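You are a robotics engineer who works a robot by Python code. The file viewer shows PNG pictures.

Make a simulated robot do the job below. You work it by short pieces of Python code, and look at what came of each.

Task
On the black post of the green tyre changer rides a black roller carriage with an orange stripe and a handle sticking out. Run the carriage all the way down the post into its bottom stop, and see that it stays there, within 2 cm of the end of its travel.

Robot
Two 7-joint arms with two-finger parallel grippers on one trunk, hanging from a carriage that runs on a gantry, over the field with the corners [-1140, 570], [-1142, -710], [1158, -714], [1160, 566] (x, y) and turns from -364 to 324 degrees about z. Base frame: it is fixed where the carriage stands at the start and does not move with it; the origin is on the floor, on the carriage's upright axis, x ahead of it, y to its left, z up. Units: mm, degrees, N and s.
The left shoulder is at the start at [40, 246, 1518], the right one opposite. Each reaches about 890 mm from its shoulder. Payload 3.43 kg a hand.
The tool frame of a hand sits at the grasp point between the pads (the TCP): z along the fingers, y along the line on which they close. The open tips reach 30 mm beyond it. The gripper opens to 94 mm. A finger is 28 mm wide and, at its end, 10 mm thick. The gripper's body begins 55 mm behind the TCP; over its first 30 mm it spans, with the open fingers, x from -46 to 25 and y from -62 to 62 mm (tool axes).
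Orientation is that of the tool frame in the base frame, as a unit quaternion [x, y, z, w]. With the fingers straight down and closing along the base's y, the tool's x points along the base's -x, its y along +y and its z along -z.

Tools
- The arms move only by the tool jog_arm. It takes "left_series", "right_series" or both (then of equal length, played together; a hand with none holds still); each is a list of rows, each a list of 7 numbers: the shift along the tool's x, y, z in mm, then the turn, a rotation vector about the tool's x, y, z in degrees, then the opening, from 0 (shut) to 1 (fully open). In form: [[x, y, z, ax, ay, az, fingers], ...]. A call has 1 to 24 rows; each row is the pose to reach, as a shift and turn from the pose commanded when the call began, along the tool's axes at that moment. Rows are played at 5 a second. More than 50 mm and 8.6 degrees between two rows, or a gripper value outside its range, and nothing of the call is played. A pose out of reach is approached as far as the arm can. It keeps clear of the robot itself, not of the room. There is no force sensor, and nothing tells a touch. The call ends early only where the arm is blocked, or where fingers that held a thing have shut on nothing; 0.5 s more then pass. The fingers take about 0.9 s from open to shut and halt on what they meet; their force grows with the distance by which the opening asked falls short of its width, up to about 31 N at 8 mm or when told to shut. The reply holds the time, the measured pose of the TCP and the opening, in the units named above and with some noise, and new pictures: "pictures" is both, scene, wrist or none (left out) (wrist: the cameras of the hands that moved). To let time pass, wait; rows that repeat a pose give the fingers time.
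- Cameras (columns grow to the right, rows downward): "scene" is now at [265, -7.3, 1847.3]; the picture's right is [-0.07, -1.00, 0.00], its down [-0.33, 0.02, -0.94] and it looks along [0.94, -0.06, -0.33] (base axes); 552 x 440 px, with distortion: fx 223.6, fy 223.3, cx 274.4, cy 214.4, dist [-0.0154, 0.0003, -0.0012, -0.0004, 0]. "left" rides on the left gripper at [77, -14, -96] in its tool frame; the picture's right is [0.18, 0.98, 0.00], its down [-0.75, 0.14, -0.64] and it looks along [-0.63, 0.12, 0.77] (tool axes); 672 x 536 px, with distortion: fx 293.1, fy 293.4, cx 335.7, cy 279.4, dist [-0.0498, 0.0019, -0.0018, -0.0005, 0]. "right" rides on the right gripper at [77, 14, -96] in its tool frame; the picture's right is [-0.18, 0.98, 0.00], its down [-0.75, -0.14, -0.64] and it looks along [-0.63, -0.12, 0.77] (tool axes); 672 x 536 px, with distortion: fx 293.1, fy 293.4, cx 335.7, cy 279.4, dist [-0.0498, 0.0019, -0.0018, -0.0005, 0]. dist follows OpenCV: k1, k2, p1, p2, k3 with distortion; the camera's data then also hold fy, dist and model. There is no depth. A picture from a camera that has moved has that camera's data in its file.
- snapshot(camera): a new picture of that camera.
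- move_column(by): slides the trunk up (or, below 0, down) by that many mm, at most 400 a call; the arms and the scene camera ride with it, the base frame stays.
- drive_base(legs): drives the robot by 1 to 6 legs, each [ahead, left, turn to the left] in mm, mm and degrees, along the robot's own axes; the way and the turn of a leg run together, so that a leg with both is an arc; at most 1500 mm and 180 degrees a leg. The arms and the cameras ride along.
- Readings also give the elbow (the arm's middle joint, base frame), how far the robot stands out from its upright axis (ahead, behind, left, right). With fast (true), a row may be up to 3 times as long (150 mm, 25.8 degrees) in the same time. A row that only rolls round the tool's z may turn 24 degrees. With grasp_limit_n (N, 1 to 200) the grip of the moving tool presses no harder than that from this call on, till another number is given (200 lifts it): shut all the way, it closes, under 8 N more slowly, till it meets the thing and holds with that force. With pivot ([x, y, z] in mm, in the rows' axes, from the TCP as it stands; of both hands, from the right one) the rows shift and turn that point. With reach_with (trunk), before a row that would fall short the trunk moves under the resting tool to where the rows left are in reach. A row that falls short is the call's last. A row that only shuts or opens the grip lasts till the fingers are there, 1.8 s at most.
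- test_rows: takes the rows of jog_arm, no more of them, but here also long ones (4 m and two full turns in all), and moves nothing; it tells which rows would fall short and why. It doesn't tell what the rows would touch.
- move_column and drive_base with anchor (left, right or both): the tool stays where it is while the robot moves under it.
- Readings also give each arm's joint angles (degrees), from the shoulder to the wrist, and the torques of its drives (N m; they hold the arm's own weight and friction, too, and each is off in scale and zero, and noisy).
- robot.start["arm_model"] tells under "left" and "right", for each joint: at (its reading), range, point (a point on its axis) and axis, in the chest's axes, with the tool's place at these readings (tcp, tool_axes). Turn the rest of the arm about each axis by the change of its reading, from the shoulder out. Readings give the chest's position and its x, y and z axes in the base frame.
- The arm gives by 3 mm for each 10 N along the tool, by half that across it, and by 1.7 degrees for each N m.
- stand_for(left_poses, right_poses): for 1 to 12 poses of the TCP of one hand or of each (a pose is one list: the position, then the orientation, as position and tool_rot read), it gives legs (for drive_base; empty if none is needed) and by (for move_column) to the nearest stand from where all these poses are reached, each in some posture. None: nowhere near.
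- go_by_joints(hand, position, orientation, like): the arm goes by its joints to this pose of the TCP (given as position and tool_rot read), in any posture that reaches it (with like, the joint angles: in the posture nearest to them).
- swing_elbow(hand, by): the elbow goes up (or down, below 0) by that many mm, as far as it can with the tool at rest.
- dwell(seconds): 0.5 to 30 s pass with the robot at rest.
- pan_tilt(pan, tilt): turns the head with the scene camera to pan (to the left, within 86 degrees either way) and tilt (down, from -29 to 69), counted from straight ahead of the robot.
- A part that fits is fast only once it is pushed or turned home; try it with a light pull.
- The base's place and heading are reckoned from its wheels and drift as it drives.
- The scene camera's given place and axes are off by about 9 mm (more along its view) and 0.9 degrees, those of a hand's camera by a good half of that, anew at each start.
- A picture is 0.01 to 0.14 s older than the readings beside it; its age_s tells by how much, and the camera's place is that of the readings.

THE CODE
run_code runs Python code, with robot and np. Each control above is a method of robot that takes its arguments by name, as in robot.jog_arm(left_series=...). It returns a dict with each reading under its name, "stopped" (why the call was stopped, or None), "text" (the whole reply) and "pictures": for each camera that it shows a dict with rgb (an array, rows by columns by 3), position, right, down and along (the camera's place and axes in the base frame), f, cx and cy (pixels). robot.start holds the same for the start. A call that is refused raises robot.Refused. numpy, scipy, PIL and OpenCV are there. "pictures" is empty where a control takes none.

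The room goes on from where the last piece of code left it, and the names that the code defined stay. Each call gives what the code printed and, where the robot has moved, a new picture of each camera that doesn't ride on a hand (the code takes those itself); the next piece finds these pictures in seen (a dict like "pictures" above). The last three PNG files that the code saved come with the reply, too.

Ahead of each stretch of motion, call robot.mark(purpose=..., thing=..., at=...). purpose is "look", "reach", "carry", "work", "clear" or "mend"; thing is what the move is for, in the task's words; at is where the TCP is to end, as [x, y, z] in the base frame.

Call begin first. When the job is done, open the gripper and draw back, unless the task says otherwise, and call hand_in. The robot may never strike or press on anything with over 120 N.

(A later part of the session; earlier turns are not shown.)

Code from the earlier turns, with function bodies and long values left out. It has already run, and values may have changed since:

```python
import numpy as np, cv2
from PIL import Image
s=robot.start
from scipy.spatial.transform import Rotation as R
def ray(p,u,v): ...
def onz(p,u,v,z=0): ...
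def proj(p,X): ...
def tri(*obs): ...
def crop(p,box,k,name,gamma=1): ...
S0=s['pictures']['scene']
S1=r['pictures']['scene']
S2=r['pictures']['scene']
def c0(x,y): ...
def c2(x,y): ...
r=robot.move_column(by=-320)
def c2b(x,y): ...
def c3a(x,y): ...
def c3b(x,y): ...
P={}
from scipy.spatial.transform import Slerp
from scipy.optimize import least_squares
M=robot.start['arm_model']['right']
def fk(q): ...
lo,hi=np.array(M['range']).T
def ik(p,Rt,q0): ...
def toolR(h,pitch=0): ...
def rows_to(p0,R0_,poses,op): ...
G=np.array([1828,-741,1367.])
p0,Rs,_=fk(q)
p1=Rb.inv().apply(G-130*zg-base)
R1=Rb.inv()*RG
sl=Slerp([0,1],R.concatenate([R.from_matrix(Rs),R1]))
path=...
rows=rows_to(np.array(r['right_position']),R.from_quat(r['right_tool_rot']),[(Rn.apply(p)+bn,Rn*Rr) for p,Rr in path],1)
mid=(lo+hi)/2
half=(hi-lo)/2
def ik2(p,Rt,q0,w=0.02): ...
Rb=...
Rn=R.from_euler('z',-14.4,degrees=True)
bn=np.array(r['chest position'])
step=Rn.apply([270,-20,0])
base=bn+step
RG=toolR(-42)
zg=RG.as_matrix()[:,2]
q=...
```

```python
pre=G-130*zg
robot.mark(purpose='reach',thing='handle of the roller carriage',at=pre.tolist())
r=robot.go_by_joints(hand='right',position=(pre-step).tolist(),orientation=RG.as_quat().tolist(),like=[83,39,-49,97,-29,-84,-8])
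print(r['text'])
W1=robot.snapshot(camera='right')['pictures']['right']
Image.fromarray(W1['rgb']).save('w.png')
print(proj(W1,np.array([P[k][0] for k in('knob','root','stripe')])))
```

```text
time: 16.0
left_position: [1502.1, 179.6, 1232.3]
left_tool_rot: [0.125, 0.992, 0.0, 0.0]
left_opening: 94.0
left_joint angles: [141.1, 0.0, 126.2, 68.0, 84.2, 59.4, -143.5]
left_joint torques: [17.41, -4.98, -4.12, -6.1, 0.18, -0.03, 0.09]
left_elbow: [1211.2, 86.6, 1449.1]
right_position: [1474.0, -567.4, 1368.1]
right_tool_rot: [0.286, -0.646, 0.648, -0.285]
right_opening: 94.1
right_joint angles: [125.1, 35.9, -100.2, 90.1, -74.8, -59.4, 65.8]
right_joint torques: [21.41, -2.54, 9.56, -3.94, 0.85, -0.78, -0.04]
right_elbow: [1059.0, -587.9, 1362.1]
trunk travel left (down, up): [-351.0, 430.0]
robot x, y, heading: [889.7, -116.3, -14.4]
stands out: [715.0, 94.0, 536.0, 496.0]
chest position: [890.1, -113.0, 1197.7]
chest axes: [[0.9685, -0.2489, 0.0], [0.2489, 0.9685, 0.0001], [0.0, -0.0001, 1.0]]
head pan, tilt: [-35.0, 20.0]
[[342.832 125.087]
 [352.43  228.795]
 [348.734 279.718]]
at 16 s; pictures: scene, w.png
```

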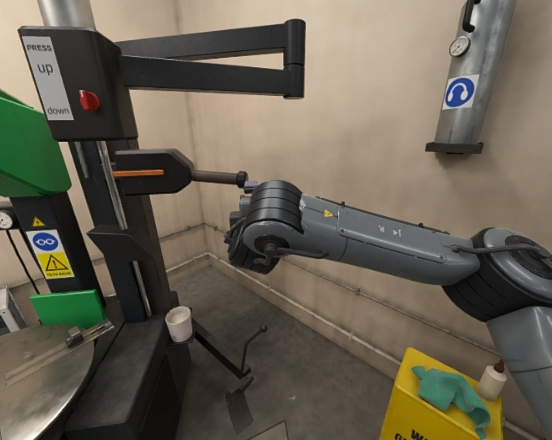

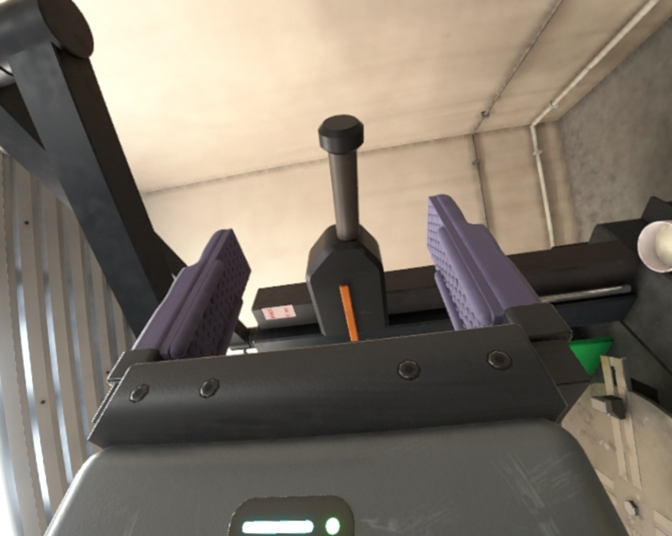

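```python
def avg(cam,n=5):
    ps=[robot.snapshot(camera=cam)['pictures'][cam] for _ in range(n)]
    p=dict(ps[0]);p['rgb']=np.mean([x['rgb'] for x in ps],0).round().astype(np.uint8)
    for k in('position','right','down','along'):p[k]=np.mean([x[k] for x in ps],0)
    return p
W1=avg('right')
Image.fromarray(W1['rgb']).crop((245,285,315,335)).resize((840,600),Image.BICUBIC).rotate(-90,expand=True).save('a.png')
crop(W1,(280,100,420,350),4,'b.png',0.6)
crop(W1,(372,180,672,380),4,'c.png',0.5)
```

```text
at 16 s; pictures: a.png, b.png, c.png
```

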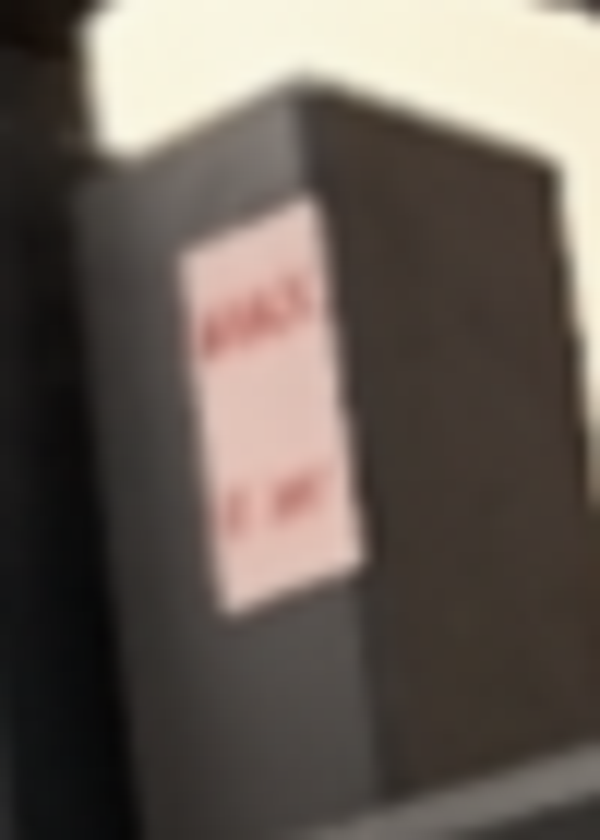

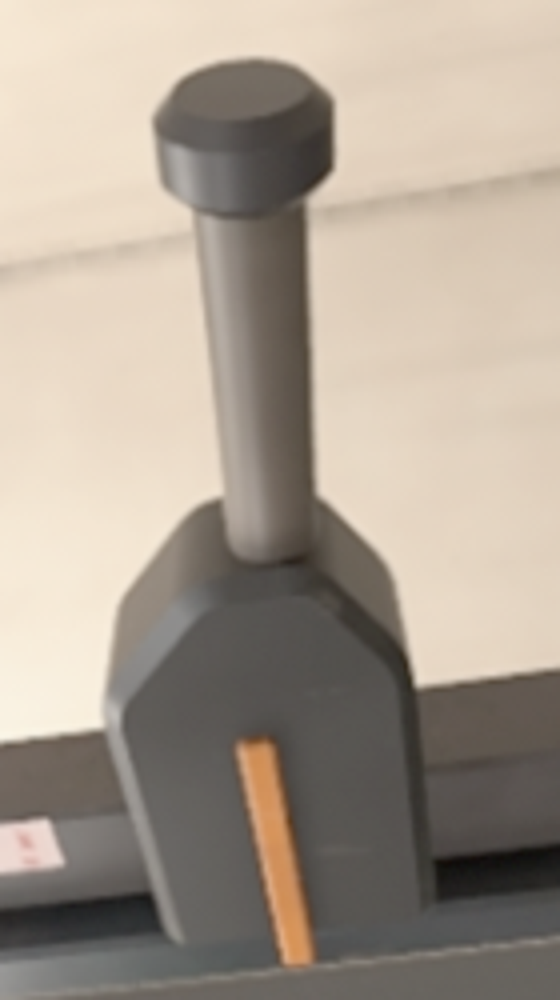

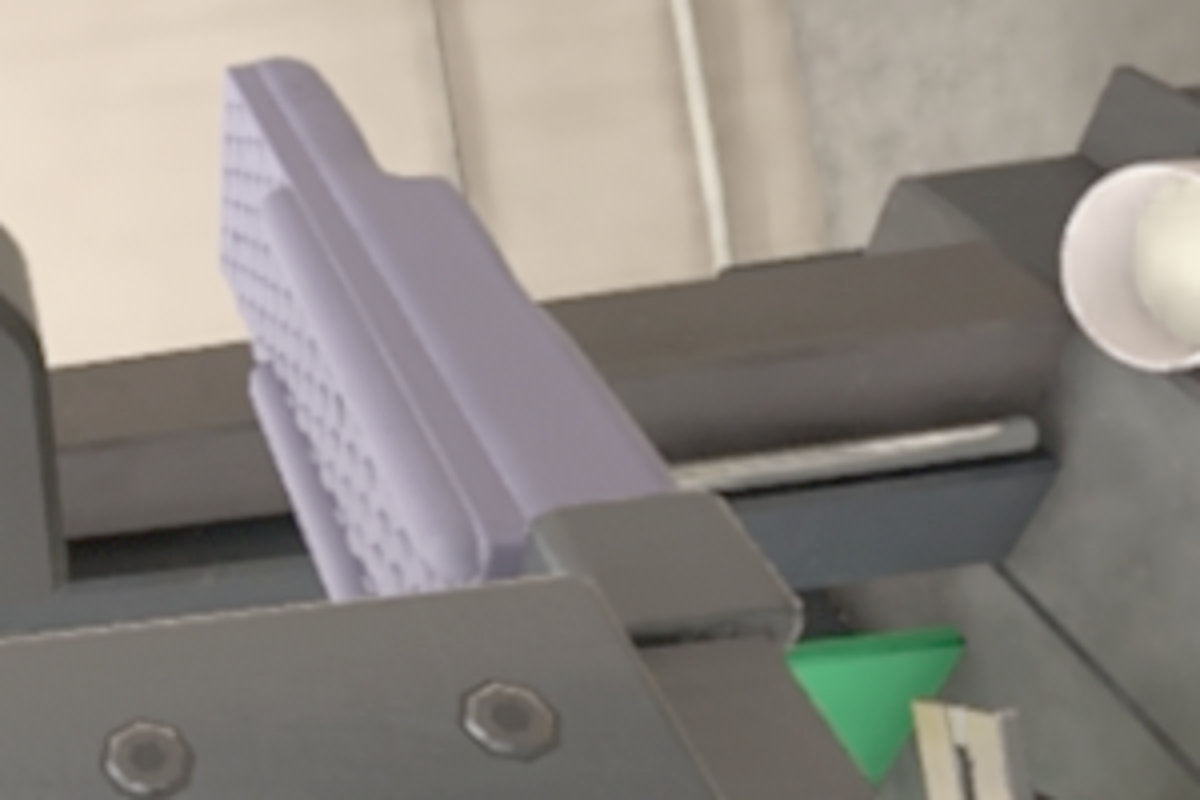

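```python
def w1(x,y):return (W1,280+x/4-.5,100+y/4-.5)
print(tri(w1(244,138),c2(468,613),c3a(809,599)),tri(w1(270,535),c2(290,596),c3a(609,583)),tri(w1(256,742),c2(194,604),c3a(496,570)))
robot.mark(purpose='reach',thing='handle of the roller carriage',at=pre.tolist())
r=robot.drive_base(legs=[[270,-20,0]])
print(r['text'])
S4=avg('scene');W2=avg('right')
Image.fromarray(W2['rgb']).save('w.png')
print(proj(W2,np.array([P[k][0] for k in('knob','root','stripe')]+[G])))
```

```text
(array([1745.614, -783.597, 1366.244]), [5.1, 5.7, 2.3]) (array([1893.834, -669.147, 1382.105]), [2.6, 3.1, 4.9]) (array([1913.93 , -575.594, 1403.97 ]), [2.4, 3.7, 5.0])
time: 18.1
left_position: [1750.6, 96.2, 1232.5]
left_tool_rot: [0.123, 0.992, -0.001, 0.0]
left_opening: 94.0
left_joint angles: [141.1, 0.0, 126.1, 68.0, 84.2, 59.3, -143.5]
left_joint torques: [17.54, -6.08, -3.76, -6.23, 0.1, -0.05, 0.19]
left_elbow: [1464.5, -0.8, 1450.0]
right_position: [1726.2, -650.5, 1368.0]
right_tool_rot: [0.287, -0.645, 0.647, -0.288]
right_opening: 94.1
right_joint angles: [125.1, 35.9, -100.1, 90.1, -74.8, -59.4, 65.9]
right_joint torques: [21.52, -1.82, 9.55, -4.28, 0.81, -0.73, 0.0]
right_elbow: [1309.5, -675.0, 1365.0]
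trunk travel left (down, up): [-350.0, 431.0]
robot x, y, heading: [1136.7, -194.6, -14.3]
stands out: [715.0, 94.0, 536.0, 496.0]
chest position: [1139.3, -197.4, 1196.7]
chest axes: [[0.9693, -0.246, 0.0003], [0.246, 0.9693, 0.0001], [-0.0003, 0.0, 1.0]]
head pan, tilt: [-35.0, 20.0]
[[319.342  16.708]
 [348.072 255.665]
 [341.739 344.103]
 [337.422 164.722]]
at 18 s; pictures: scene, w.png
```

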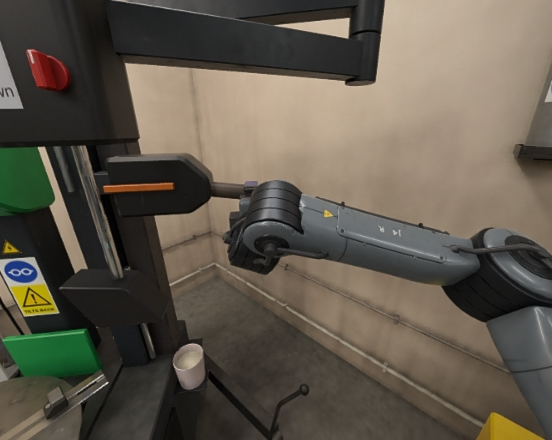

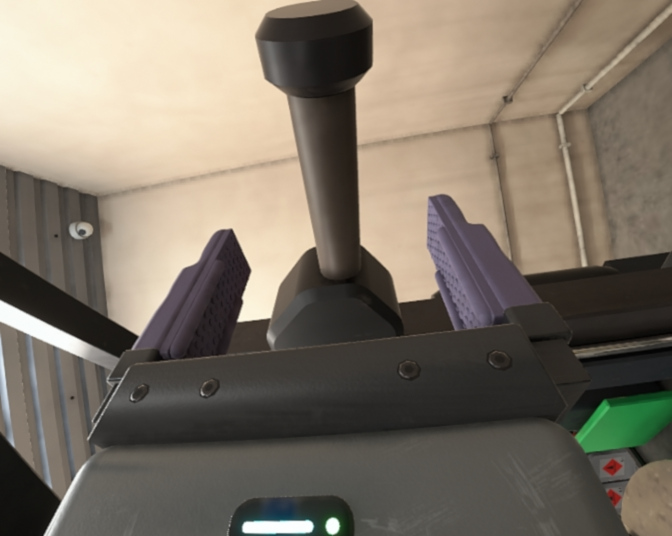

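```python
def edges(p,rows,c):
    g=p['rgb'].astype(float).mean(2);out=[]
    for v in rows:
        gr=np.gradient(g[v]);a,b=c
        i=a+np.argmin(gr[a:b]);j=a+np.argmax(gr[a:b])
        for k in(i,j):
            w=np.abs(gr[k-2:k+3]);out.append((p,float((np.arange(k-2,k+3)*w).sum()/w.sum()),v))
    return out
E=edges(W2,range(105,240,12),(275,375))+edges(W1,range(160,220,6),(320,370))
rays=[ray(*e) for e in E]
def f(x):
    c=np.array([1820,x[0],x[1]]);a=np.array([np.cos(x[2]),np.sin(x[2]),x[3]])
    return [abs((o-c)@np.cross(a,d))/np.linalg.norm(np.cross(a,d))-x[4] for o,d in rays]
so=least_squares(f,[-730,1372,.65,0,19]);print(so.x,np.degrees(so.x[2]),np.abs(so.fun).max())
x=so.x;hc=np.array([1820,x[0],x[1]]);ha=np.array([np.cos(x[2]),np.sin(x[2]),x[3]]);ha/=np.linalg.norm(ha)
for t in(-100,-80,-40,0,40,80,100):print(t,hc+ha*t,proj(W2,hc+ha*t))
print('stripe',tri((S4,173.5,186),w1(256,742),c3a(496,570)))
p0=np.array(r['right_position']);Rc=R.from_quat(r['right_tool_rot'])
G=hc-5*ha;RG=toolR(-45)
print(Rc.inv().apply(G-p0))
print(robot.test_rows(right_series=rows_to(p0,Rc,[(G-[0,0,dz],RG) for dz in range(0,650,50)],1))['text'])
crop(S4,(40,130,280,410),4,'a.png',0.5)
```

```text
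[-738.686 1373.153    0.625    0.097   21.34 ] 35.83541451788498 0.4540608805436648
-100 [1739.311 -796.956 1363.461] [[308.548 -12.29 ]]
-80 [1755.449 -785.302 1365.4  ] [[313.904  34.759]]
-40 [1787.725 -761.994 1369.276] [[322.342 109.313]]
0 [1820.    -738.686 1373.153] [[328.584 164.795]]
40 [1852.275 -715.378 1377.029] [[333.339 207.222]]
80 [1884.551 -692.07  1380.906] [[337.059 240.515]]
100 [1900.689 -680.416 1382.844] [[338.627 254.575]]
stripe (array([1914.74 , -572.195, 1402.092]), [4.4, 4.9, 3.1])
[  7.596  -4.266 127.683]
right hand would fall short: row 13 (row 13: the arm is stretched; short by 33.0 mm and 0.0 degrees; the last pose is in reach with the trunk moved by -150.0 mm; with reach_with the robot looks for a place from which the rows are in reach)
at 18 s; pictures: scene, a.png
```

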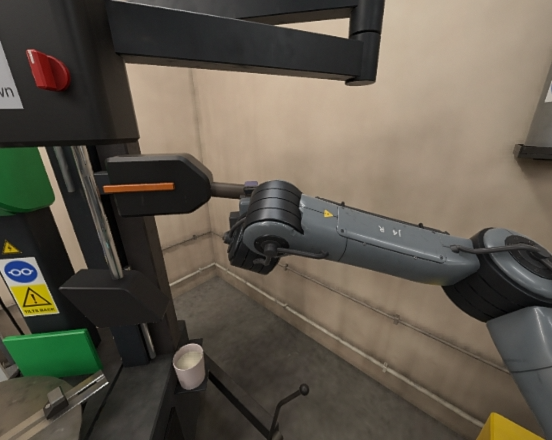

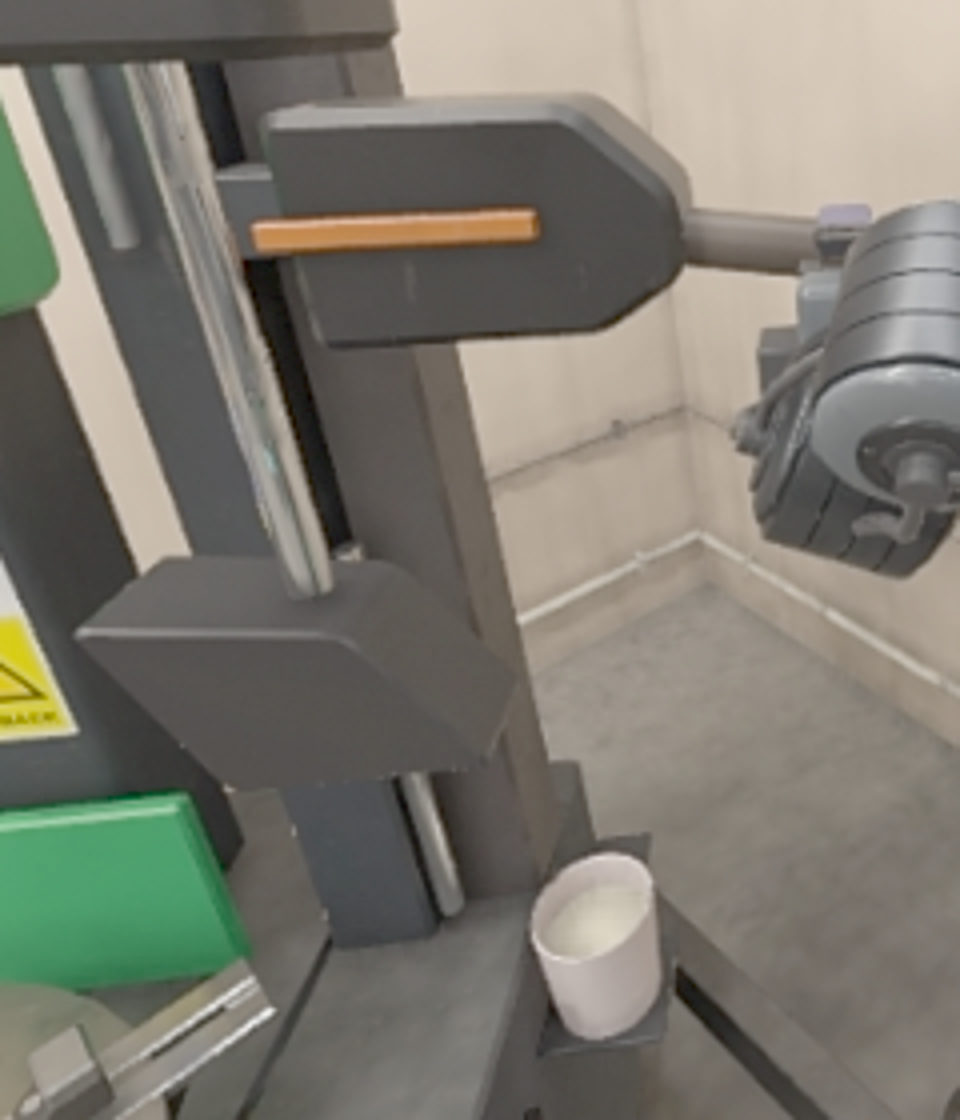

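```python
h=np.radians(-48);zt=np.array([np.cos(h),np.sin(h),0]);yt=np.cross(zt,-ha);yt/=np.linalg.norm(yt);xt=np.cross(yt,zt)
RG=R.from_matrix(np.c_[xt,yt,zt]);print(RG.as_matrix())
G=hc-3*zt
def line(p0,R0_,p1,R1_,n):
    sl=Slerp([0,1],R.concatenate([R0_,R1_]));ts=np.linspace(0,1,n+1)[1:];ts=ts*ts*(3-2*ts)
    return [(p0+(p1-p0)*t,sl(min(t,1))) for t in ts]
def show(r):
    print(r['stopped'],{k:r[k] for k in('time','right_position','right_tool_rot','right_opening','right_joint angles','right_joint torques','right_elbow','chest position')})
robot.mark(purpose='reach',thing='handle of the roller carriage',at=G.tolist())
r=robot.jog_arm(right_series=rows_to(p0,Rc,line(p0,Rc,G,RG,6),1),pictures='wrist');show(r)
W3=r['pictures']['right'];Image.fromarray(W3['rgb']).save('w.png')
print(proj(W3,np.array([hc+ha*t for t in(-60,-40,0,40,100)])))
```

```text
[[-0.74   0.072  0.669]
 [-0.666  0.065 -0.743]
 [-0.097 -0.995 -0.   ]]
None {'time': 19.8, 'right_position': [1817.8, -735.4, 1371.8], 'right_tool_rot': [-0.222, 0.672, -0.647, 0.284], 'right_opening': 94.1, 'right_joint angles': [120.9, 27.3, -109.0, 60.1, -47.1, -51.2, 48.0], 'right_joint torques': [25.94, -1.24, 7.81, -3.97, 1.44, -0.63, 0.05], 'right_elbow': [1353.2, -638.7, 1349.0], 'chest position': [1139.4, -197.6, 1196.4]}
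[[290.322 119.642]
 [307.204 182.598]
 [330.053 267.738]
 [344.539 321.677]
 [358.296 372.865]]
at 20 s; pictures: scene, w.png
```

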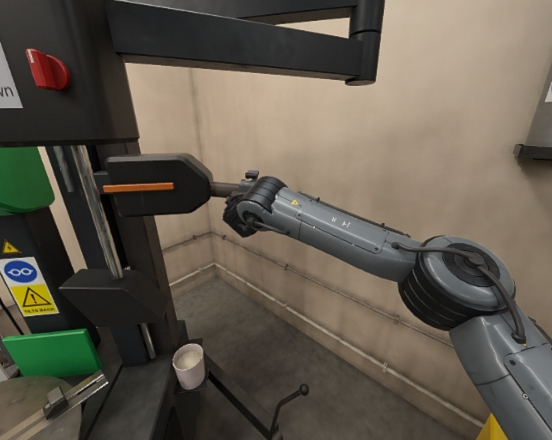

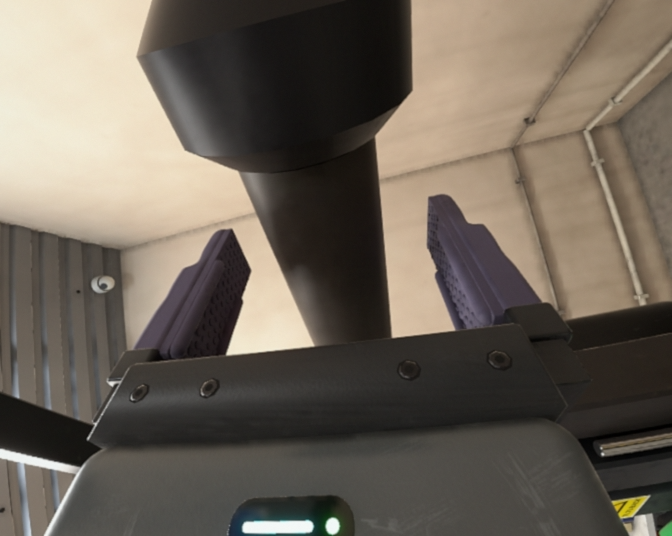

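```python
E=edges(W2,range(105,240,12),(275,375))+edges(W3,range(185,225,8),(235,400))+edges(W3,range(240,330,12),(258,410))
rays=[ray(*e) for e in E]
so=least_squares(f,so.x);print(so.x,np.abs(so.fun).max())
x=so.x;hc2=np.array([1820,x[0],x[1]]);d=RG.inv().apply(hc2-np.array(r['right_position']));print(d)
assert abs(d[1])<6 and abs(d[2])<15
r_free=r
robot.mark(purpose='reach',thing='handle of the roller carriage',at=G.tolist())
r=robot.jog_arm(right_series=[[0,0,0,0,0,0,0]],pictures='wrist');show(r);r_grip=r
Image.fromarray(r['pictures']['right']['rgb']).save('w.png')
```

```text
[-747.395 1372.172    0.619    0.1     22.665] 1.3724956261558674
[ 6.324 -0.993 10.386]
None {'time': 21.1, 'right_position': [1817.9, -735.3, 1371.0], 'right_tool_rot': [-0.224, 0.672, -0.647, 0.283], 'right_opening': 48.1, 'right_joint angles': [120.7, 27.2, -108.9, 59.9, -47.0, -51.1, 47.8], 'right_joint torques': [33.14, -2.74, 11.11, -5.53, 2.59, -1.47, 0.18], 'right_elbow': [1352.6, -639.5, 1350.5], 'chest position': [1138.9, -197.0, 1196.3]}
at 21 s; pictures: scene, w.png
```

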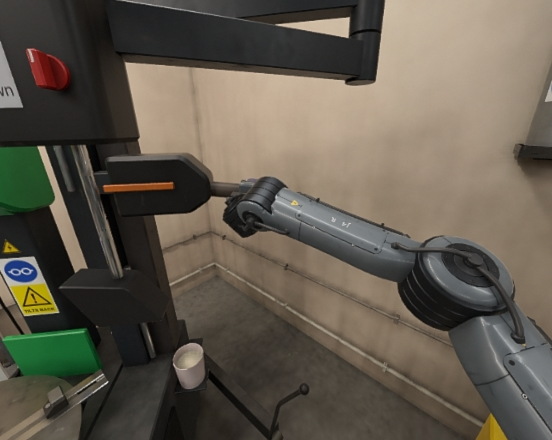

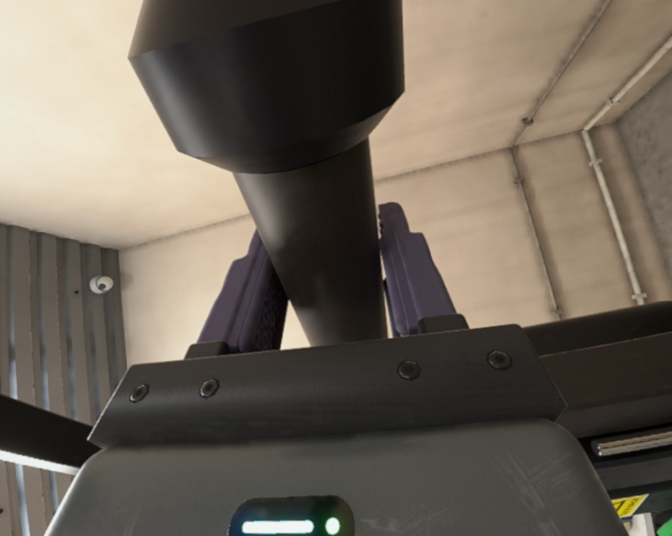

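```python
n=np.cross(ray(S4,40+396/4,130+60/4)[1],ray(S4,40+547/4,130+760/4)[1]);print('post lean',np.degrees(n[2]/np.linalg.norm(n)))
n=np.cross(ray(W1,372+55/4,180+368/4)[1],ray(W1,372+715/4,180+277/4)[1]);print('post lean',np.degrees(n[2]/np.linalg.norm(n)))
def axes(q):
    Rm=np.eye(3);A=[]
    for i in range(7):
        a=np.array(M['axis'][i]);A.append(Rm@a);Rm=Rm@R.from_rotvec(a*np.radians(q[i]-M['at'][i])).as_matrix()
    return np.array(A)
def greg(q):
    tcp,_,pts=fk(q);A=axes(q);Y=np.zeros((7,4))
    for k,(c,nj) in enumerate([(pts[3],3),(pts[4],4),(pts[5],5),((pts[5]+tcp)/2,7)]):
        for j in range(nj):Y[j,k]=A[j]@np.cross((c-pts[j])/1000,[0,0,9.81])
    return Y
free=[(s['right_joint angles'],s['right_joint torques']),([125.1,35.9,-100.1,90.1,-74.8,-59.4,65.9],[21.5,-2.2,9.55,-4.1,.83,-.75,0]),(r_free['right_joint angles'],r_free['right_joint torques'])]
Y=np.vstack([greg(np.array(q)) for q,_ in free]);T=np.hstack([t for _,t in free]);mm=np.linalg.lstsq(Y,T,rcond=None)[0];print(mm,np.abs(Y@mm-T).max())
def force(r):
    q=np.array(r['right_joint angles']);tcp,_,pts=fk(q);J=np.cross(axes(q),(tcp-pts)/1000)
    F=np.linalg.lstsq(J,np.array(r['right_joint torques'])-greg(q)@mm,rcond=None)[0]
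    return np.array(r['chest axes']).T@F
print(force(r_free),force(r_grip))
cmd=G.copy()
def down(ds,op=0):
    global cmd
    rr=robot.jog_arm(right_series=rows_to(cmd,RG,[(cmd-[0,0,d],RG) for d in ds],op),pictures='wrist')
    cmd=cmd-[0,0,ds[-1]];show(rr);print('cmd',cmd,'F',force(rr))
    if rr['stopped']:print(rr['text'])
    Image.fromarray(rr['pictures']['right']['rgb']).save('w.png');return rr
robot.mark(purpose='work',thing='roller carriage',at=(G-[0,0,140]).tolist())
r=down(np.arange(4,141,8.))
```

```text
post lean -0.7878842352885647
post lean 0.35191784263627396
[ 3.542 -0.893  3.647  0.002] 1.299651239485673
[-5.379  0.504 -1.592] [-3.142  0.79   8.596]
None {'time': 25.1, 'right_position': [1819.7, -735.3, 1244.0], 'right_tool_rot': [-0.22, 0.669, -0.65, 0.287], 'right_opening': 47.9, 'right_joint angles': [112.6, 31.7, -114.4, 70.9, -39.9, -61.0, 54.5], 'right_joint torques': [14.69, 1.19, 4.81, -2.93, -0.1, 0.82, 0.25], 'right_elbow': [1356.2, -662.9, 1302.8], 'chest position': [1140.4, -198.0, 1196.8]}
cmd [1817.993 -736.457 1233.153] F [ -1.457  -3.46  -15.036]
at 25 s; pictures: scene, w.png
```

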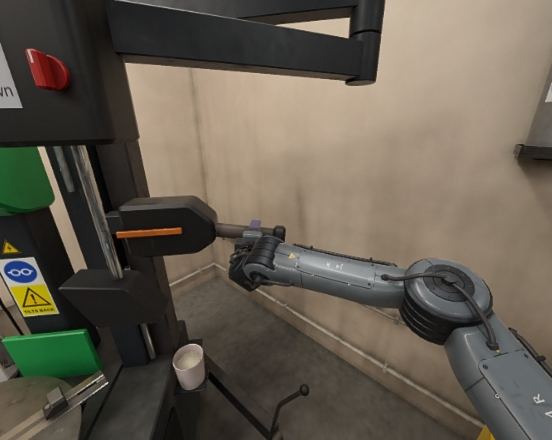

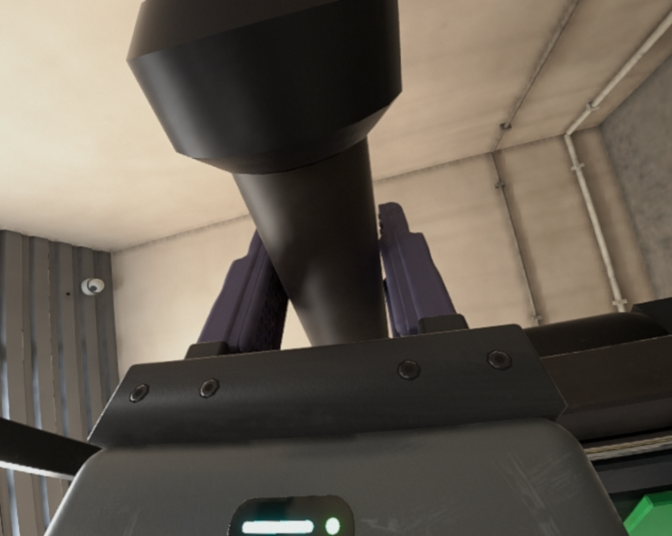

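```python
robot.mark(purpose='work',thing='roller carriage',at=(cmd-[0,0,192]).tolist())
r=down(np.arange(8,193,8.))
```

```text
None {'time': 30.3, 'right_position': [1817.8, -734.6, 1049.6], 'right_tool_rot': [-0.217, 0.668, -0.652, 0.286], 'right_opening': 47.7, 'right_joint angles': [98.1, 27.5, -126.7, 67.7, -23.8, -67.8, 60.3], 'right_joint torques': [16.04, 1.4, 4.38, -2.72, 0.16, 1.08, 0.17], 'right_elbow': [1389.7, -651.1, 1223.1], 'chest position': [1140.1, -197.3, 1197.9]}
cmd [1817.993 -736.457 1041.153] F [  2.016  -4.263 -14.922]
at 30 s; pictures: scene, w.png
```

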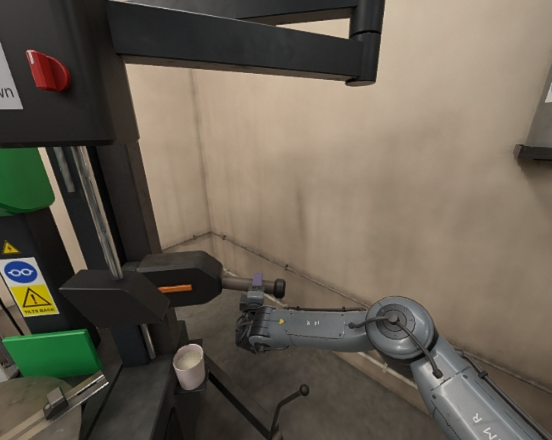

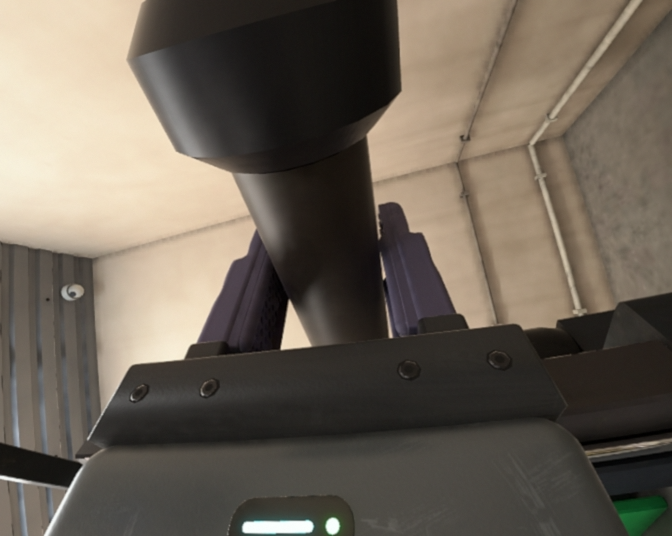

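```python
S5=avg('scene')
crop(S5,(100,230,400,440),4,'a.png',0.5)
LK=tri(c2(543,1126),c3b(894,552),(S5,304,388.3));print(LK)
print('bend',tri(c2(482,1166),c3b(828,612),(S5,280,407)))
q=np.array(r['right_joint angles']);Rch=R.from_matrix(np.array(r['chest axes']).T);bch=np.array(r['chest position'])
for z in(1040,950,900,850,800):
    q,e=ik2(Rch.inv().apply(np.r_[cmd[:2],z]-bch),(Rch.inv()*RG).as_matrix(),q);pts=Rch.apply(fk(q)[2])+bch
    dmin=min(np.linalg.norm(pts[3]+(pts[4]-pts[3])*t-LK[0]) for t in np.linspace(0,1,20))
    print(z,q.round(),round(e,1),pts[3].round(),pts[4].round(),round(dmin))
```

```text
(array([1590.375, -722.21 ,  791.075]), [3.5, 2.0, 2.3])
bend (array([1644.711, -675.135,  710.306]), [6.2, 0.8, 7.0])
1040 [  96.   30. -124.   68.  -17.  -68.   52.] 0.0 [1381. -662. 1210.] [1635. -607. 1093.] 326
950 [  85.   25. -126.   58.   -3.  -68.   47.] 0.0 [1392. -642. 1150.] [1631. -610.  998.] 239
900 [  76.   22. -124.   49.    6.  -65.   40.] 0.0 [1394. -623. 1105.] [1626. -610.  941.] 190
850 [  67.   16. -121.   34.   13.  -59.   36.] 0.0 [1393. -585. 1053.] [1621. -604.  884.] 153
800 [  60.    5. -130.   10.    0.  -50.   56.] 9.4 [1392. -518. 1009.] [1621. -584.  854.] 155
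at 30 s; pictures: a.png
```

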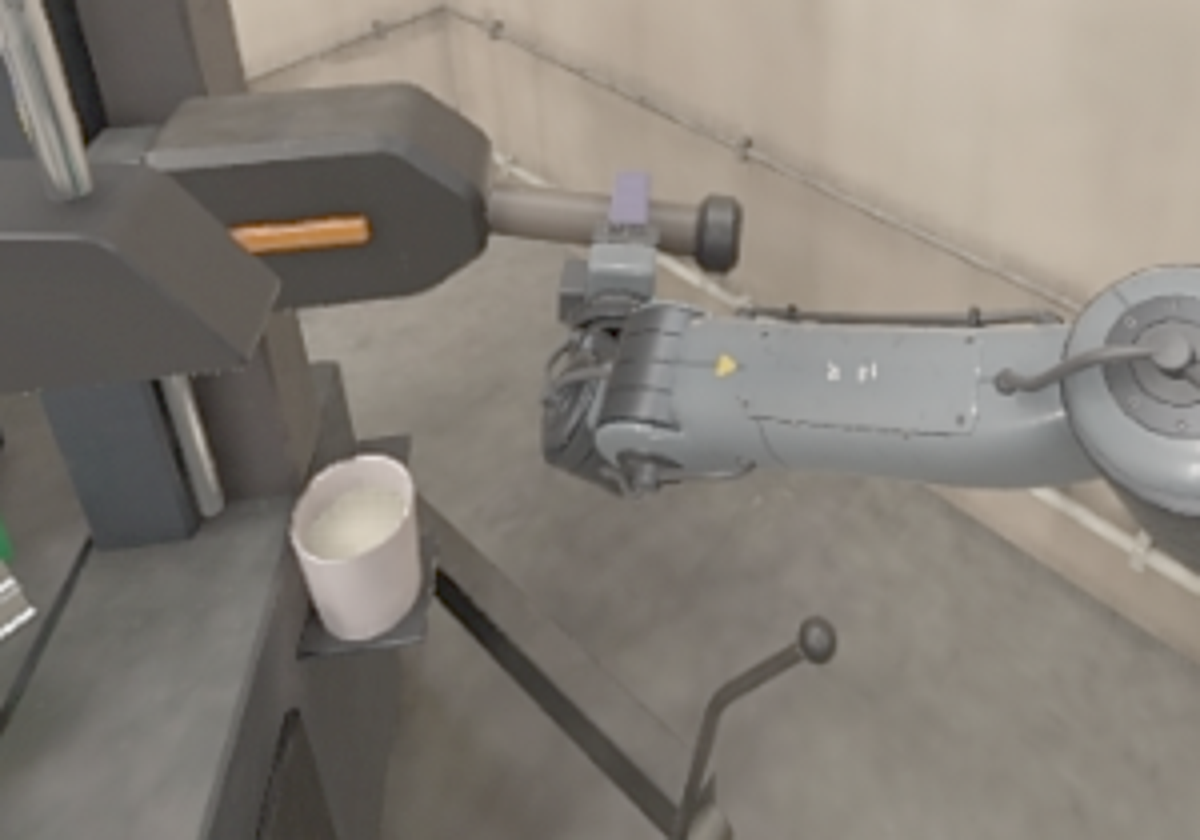

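```python
robot.mark(purpose='work',thing='roller carriage',at=(cmd-[0,0,120]).tolist())
r=down(np.arange(6,121,6.))
```

```text
stopped in row 18 (right hand): the arm was blocked; the commanded pose is now the measured one {'time': 34.3, 'right_position': [1819.1, -735.5, 968.9], 'right_tool_rot': [0.21, -0.653, 0.671, -0.282], 'right_opening': 48.0, 'right_joint angles': [89.0, 21.5, -131.7, 57.4, -17.0, -69.5, 62.1], 'right_joint torques': [29.02, -0.24, 7.16, -3.94, 1.42, -0.66, 0.29], 'right_elbow': [1407.2, -625.1, 1169.7], 'chest position': [1139.2, -197.0, 1197.3]}
cmd [1817.993 -736.457  921.153] F [-4.195  2.078  2.959]
time: 34.3
left_position: [1751.6, 96.4, 1231.9]
left_tool_rot: [0.123, 0.992, -0.001, 0.0]
left_opening: 94.0
left_joint angles: [141.2, 0.1, 126.3, 67.8, 84.3, 59.6, -143.3]
left_joint torques: [17.28, -5.64, -3.59, -6.69, 0.22, -0.12, 0.14]
left_elbow: [1466.5, 2.7, 1448.1]
right_position: [1819.1, -735.5, 968.9]
right_tool_rot: [0.21, -0.653, 0.671, -0.282]
right_opening: 48.0
right_joint angles: [89.0, 21.5, -131.7, 57.4, -17.0, -69.5, 62.1]
right_joint torques: [29.02, -0.24, 7.16, -3.94, 1.42, -0.66, 0.29]
right_elbow: [1407.2, -625.1, 1169.7]
right joints allow a turn about the tool's z of: [290.0, -260.0]
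trunk travel left (down, up): [-351.0, 430.0]
robot x, y, heading: [1139.9, -198.6, -14.2]
stands out: [826.0, 94.0, 536.0, 431.0]
chest position: [1139.2, -197.0, 1197.3]
chest axes: [[0.9693, -0.2459, 0.0], [0.2459, 0.9693, 0.0], [0.0, 0.0, 1.0]]
head pan, tilt: [-35.0, 20.0]
stopped in row 18 (right hand): the arm was blocked; the commanded pose is now the measured one
at 34 s; pictures: scene, w.png
```

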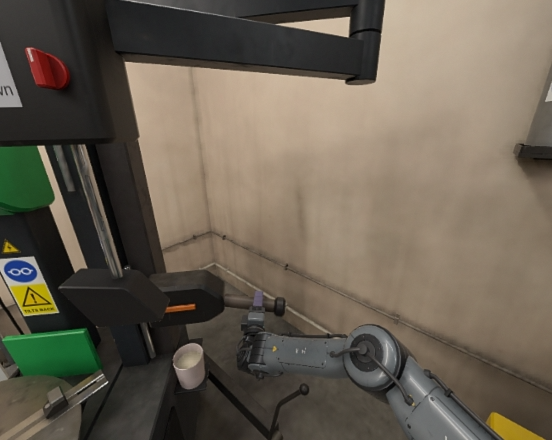

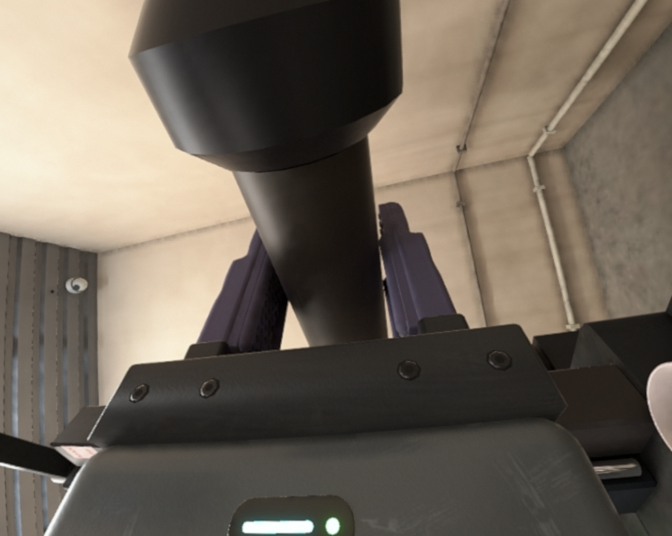

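```python
S6=avg('scene')
def stripe(p,box=(150,280,215,345)):
    a=p['rgb'][box[1]:box[3],box[0]:box[2]].astype(float);w=np.clip(a[...,0]-a[...,2]-45,0,None)
    w=w[:,25:38];return (w.sum(1)*np.arange(box[1],box[3])).sum()/w.sum()
print('stripe row',stripe(S5),stripe(S6))
cmd=np.array(r['right_position']);RG0=RG;RG=R.from_quat(r['right_tool_rot']);print((RG0.inv()*RG).as_rotvec(degrees=True))
robot.mark(purpose='work',thing='roller carriage',at=(cmd-[0,0,18]).tolist())
r=down([4,8,12,15,18])
S7=avg('scene');print('stripe row',stripe(S7))
crop(S7,(100,230,400,440),4,'a.png',0.5)
```

```text
stripe row 287.5777195905737 307.5649139134481
[ 3.508  1.058 -0.666]
None {'time': 35.8, 'right_position': [1819.4, -735.8, 968.7], 'right_tool_rot': [0.206, -0.648, 0.676, -0.284], 'right_opening': 48.0, 'right_joint angles': [88.3, 21.0, -132.2, 56.7, -15.9, -70.4, 62.0], 'right_joint torques': [3.2, 0.41, 1.55, 1.17, -0.32, 3.91, 0.63], 'right_elbow': [1407.4, -623.1, 1166.3], 'chest position': [1140.9, -198.5, 1197.7]}
cmd [1819.1 -735.5  950.9] F [  6.317  -4.525 -33.436]
stripe row 308.94497487437184
at 36 s; pictures: scene, w.png, a.png
```

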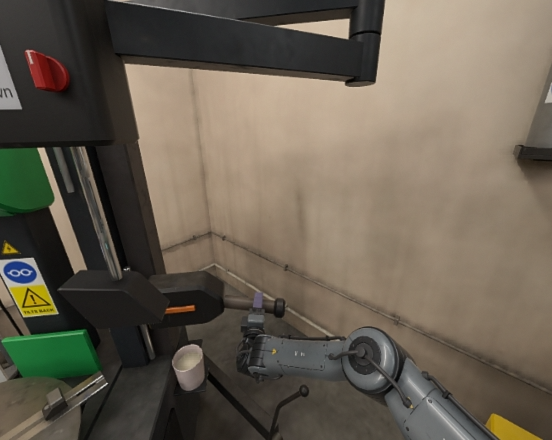

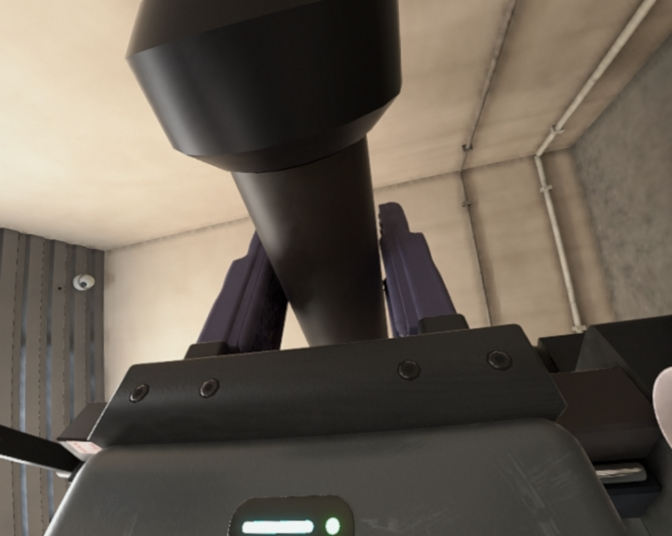

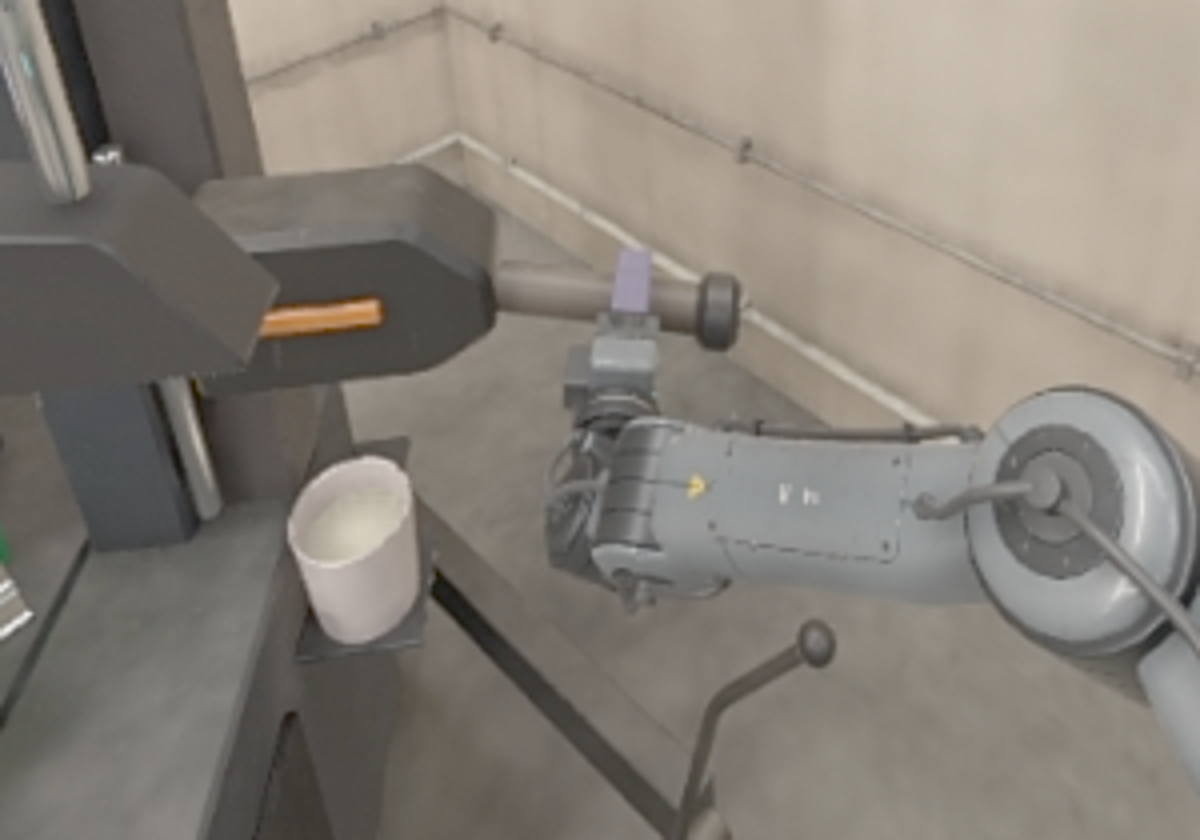

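```python
pm=np.array(r['right_position']);p1=pm-[0,0,1.5];p2=pm-170*zt+[0,0,5]
poses=[(p1,RG),(p1,RG)]+line(p1,RG,p2,RG0,7)
rows=rows_to(cmd,RG,poses,[0]+[1]*8)
print(robot.test_rows(right_series=rows)['text'])
q=np.array(r['right_joint angles'])
for pp,Rr in poses[3::2]+poses[-1:]:
    q,e=ik2(Rch.inv().apply(pp-bch),(Rch.inv()*Rr).as_matrix(),q);pts=Rch.apply(fk(q)[2])+bch
    print(q.round(),pts[3].round(),pts[4].round(),'cam-lever',np.linalg.norm(pp+Rr.apply([77,14,-96])-LK[0]).round())
robot.mark(purpose='clear',thing='handle of the roller carriage',at=p2.tolist())
r=robot.jog_arm(right_series=rows,pictures='wrist');show(r)
S8=avg('scene');W8=avg('right');print('stripe row',stripe(S8))
Image.fromarray(W8['rgb']).save('w.png')
crop(S8,(100,230,400,440),4,'a.png',0.5)
```

```text
every row is in reach
[  89.   26. -128.   67.  -14.  -76.   57.] [1394. -644. 1175.] [1623. -582. 1018.] cam-lever 179.0
[  90.   30. -123.   84.  -19.  -87.   58.] [1377. -666. 1180.] [1586. -545. 1028.] cam-lever 183.0
[  87.   34. -116.   94.  -24.  -96.   58.] [1365. -678. 1167.] [1555. -513. 1034.] cam-lever 205.0
[  85.   34. -114.   95.  -27.  -98.   59.] [1363. -679. 1162.] [1551. -507. 1036.] cam-lever 209.0
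None {'time': 38.8, 'right_position': [1701.9, -607.1, 974.7], 'right_tool_rot': [-0.221, 0.674, -0.642, 0.29], 'right_opening': 93.5, 'right_joint angles': [86.4, 34.6, -115.2, 96.8, -23.6, -97.4, 56.7], 'right_joint torques': [22.44, 0.86, 9.63, -1.62, 0.83, -0.69, 0.04], 'right_elbow': [1361.1, -680.9, 1163.7], 'chest position': [1139.0, -197.6, 1198.1]}
stripe row 307.99483204134367
at 39 s; pictures: scene, w.png, a.png
```

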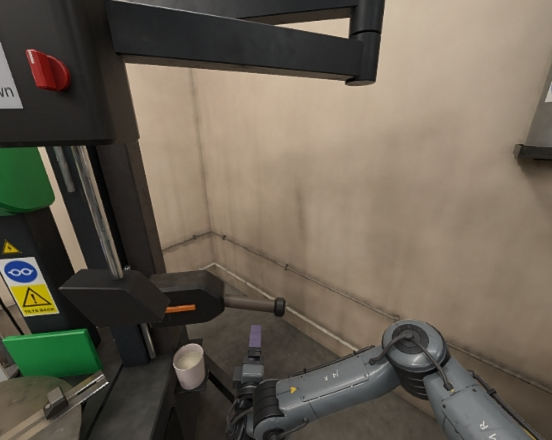

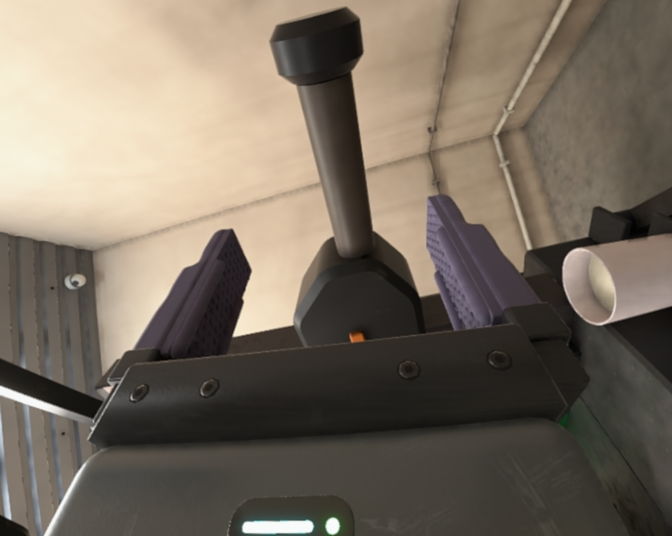

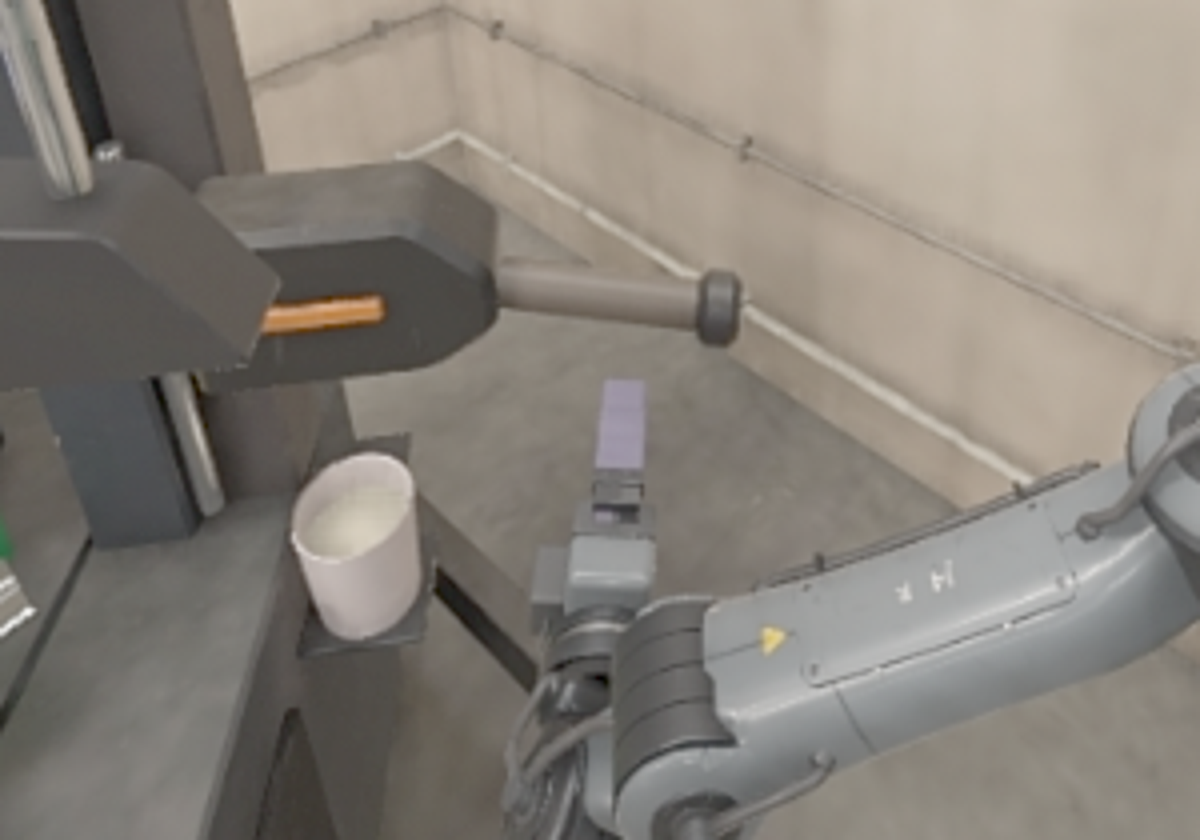

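```python
r=robot.dwell(seconds=5)
S9=avg('scene');W9=avg('right');print('stripe row',stripe(S6),stripe(S8),stripe(S9))
for W in(W8,W9):print(np.mean([e[1] for e in edges(W,range(100,220,10),(285,385))]))
crop(S9,(120,290,200,370),10,'a.png',0.45)
crop(S4,(120,290,200,370),10,'b.png',0.45)
```

```text
stripe row 307.5649139134481 307.99483204134367 308.02589688762174
337.7829029604857
336.2541908032819
at 44 s; pictures: scene, a.png, b.png
```

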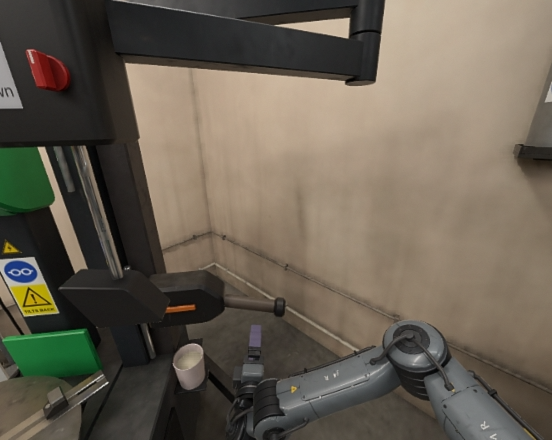

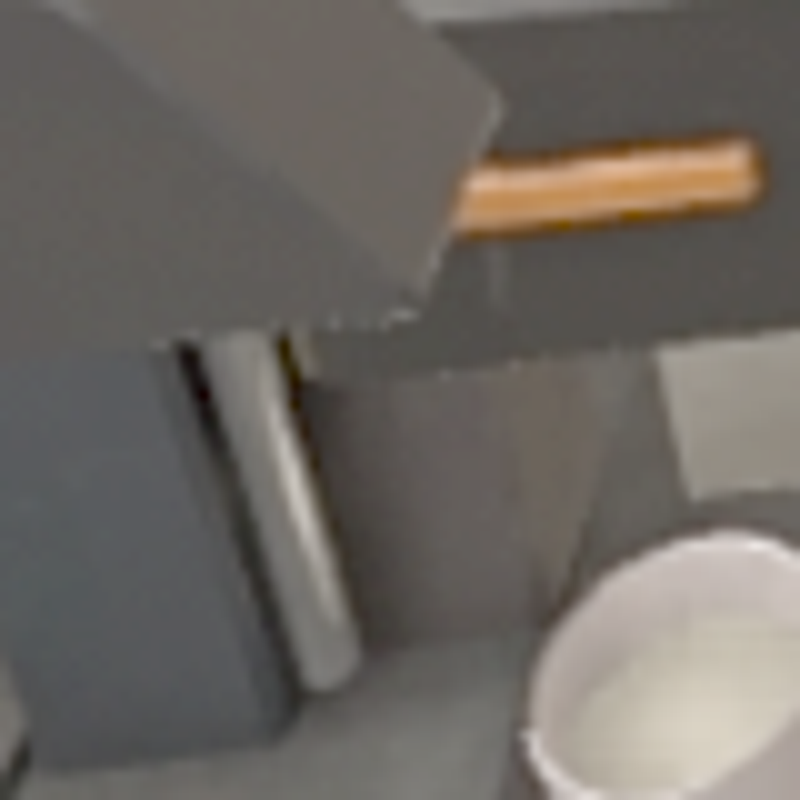

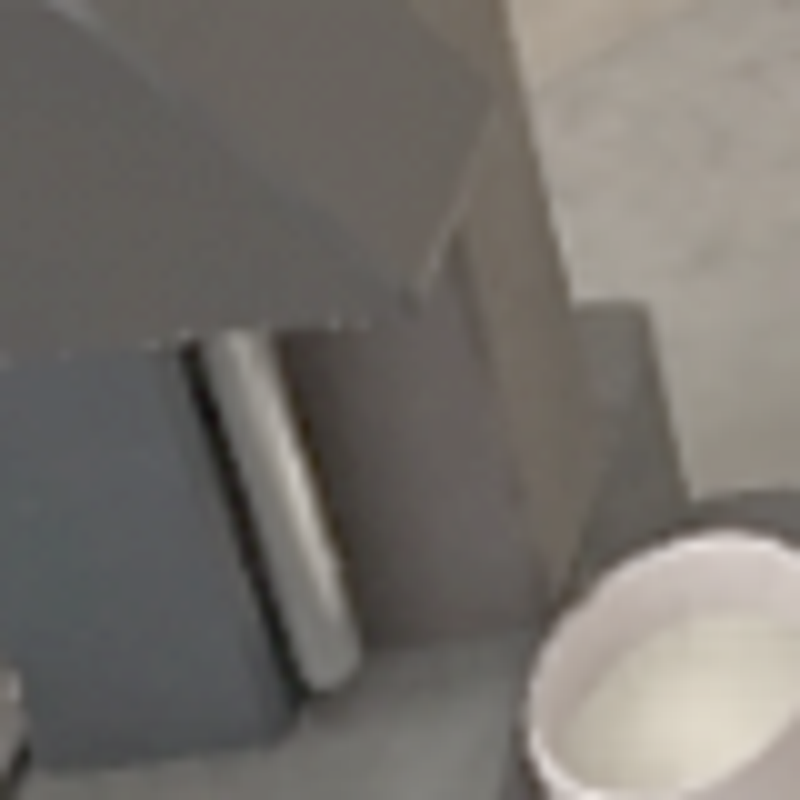

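Request:
hand_in()

```text
Handed in.
```

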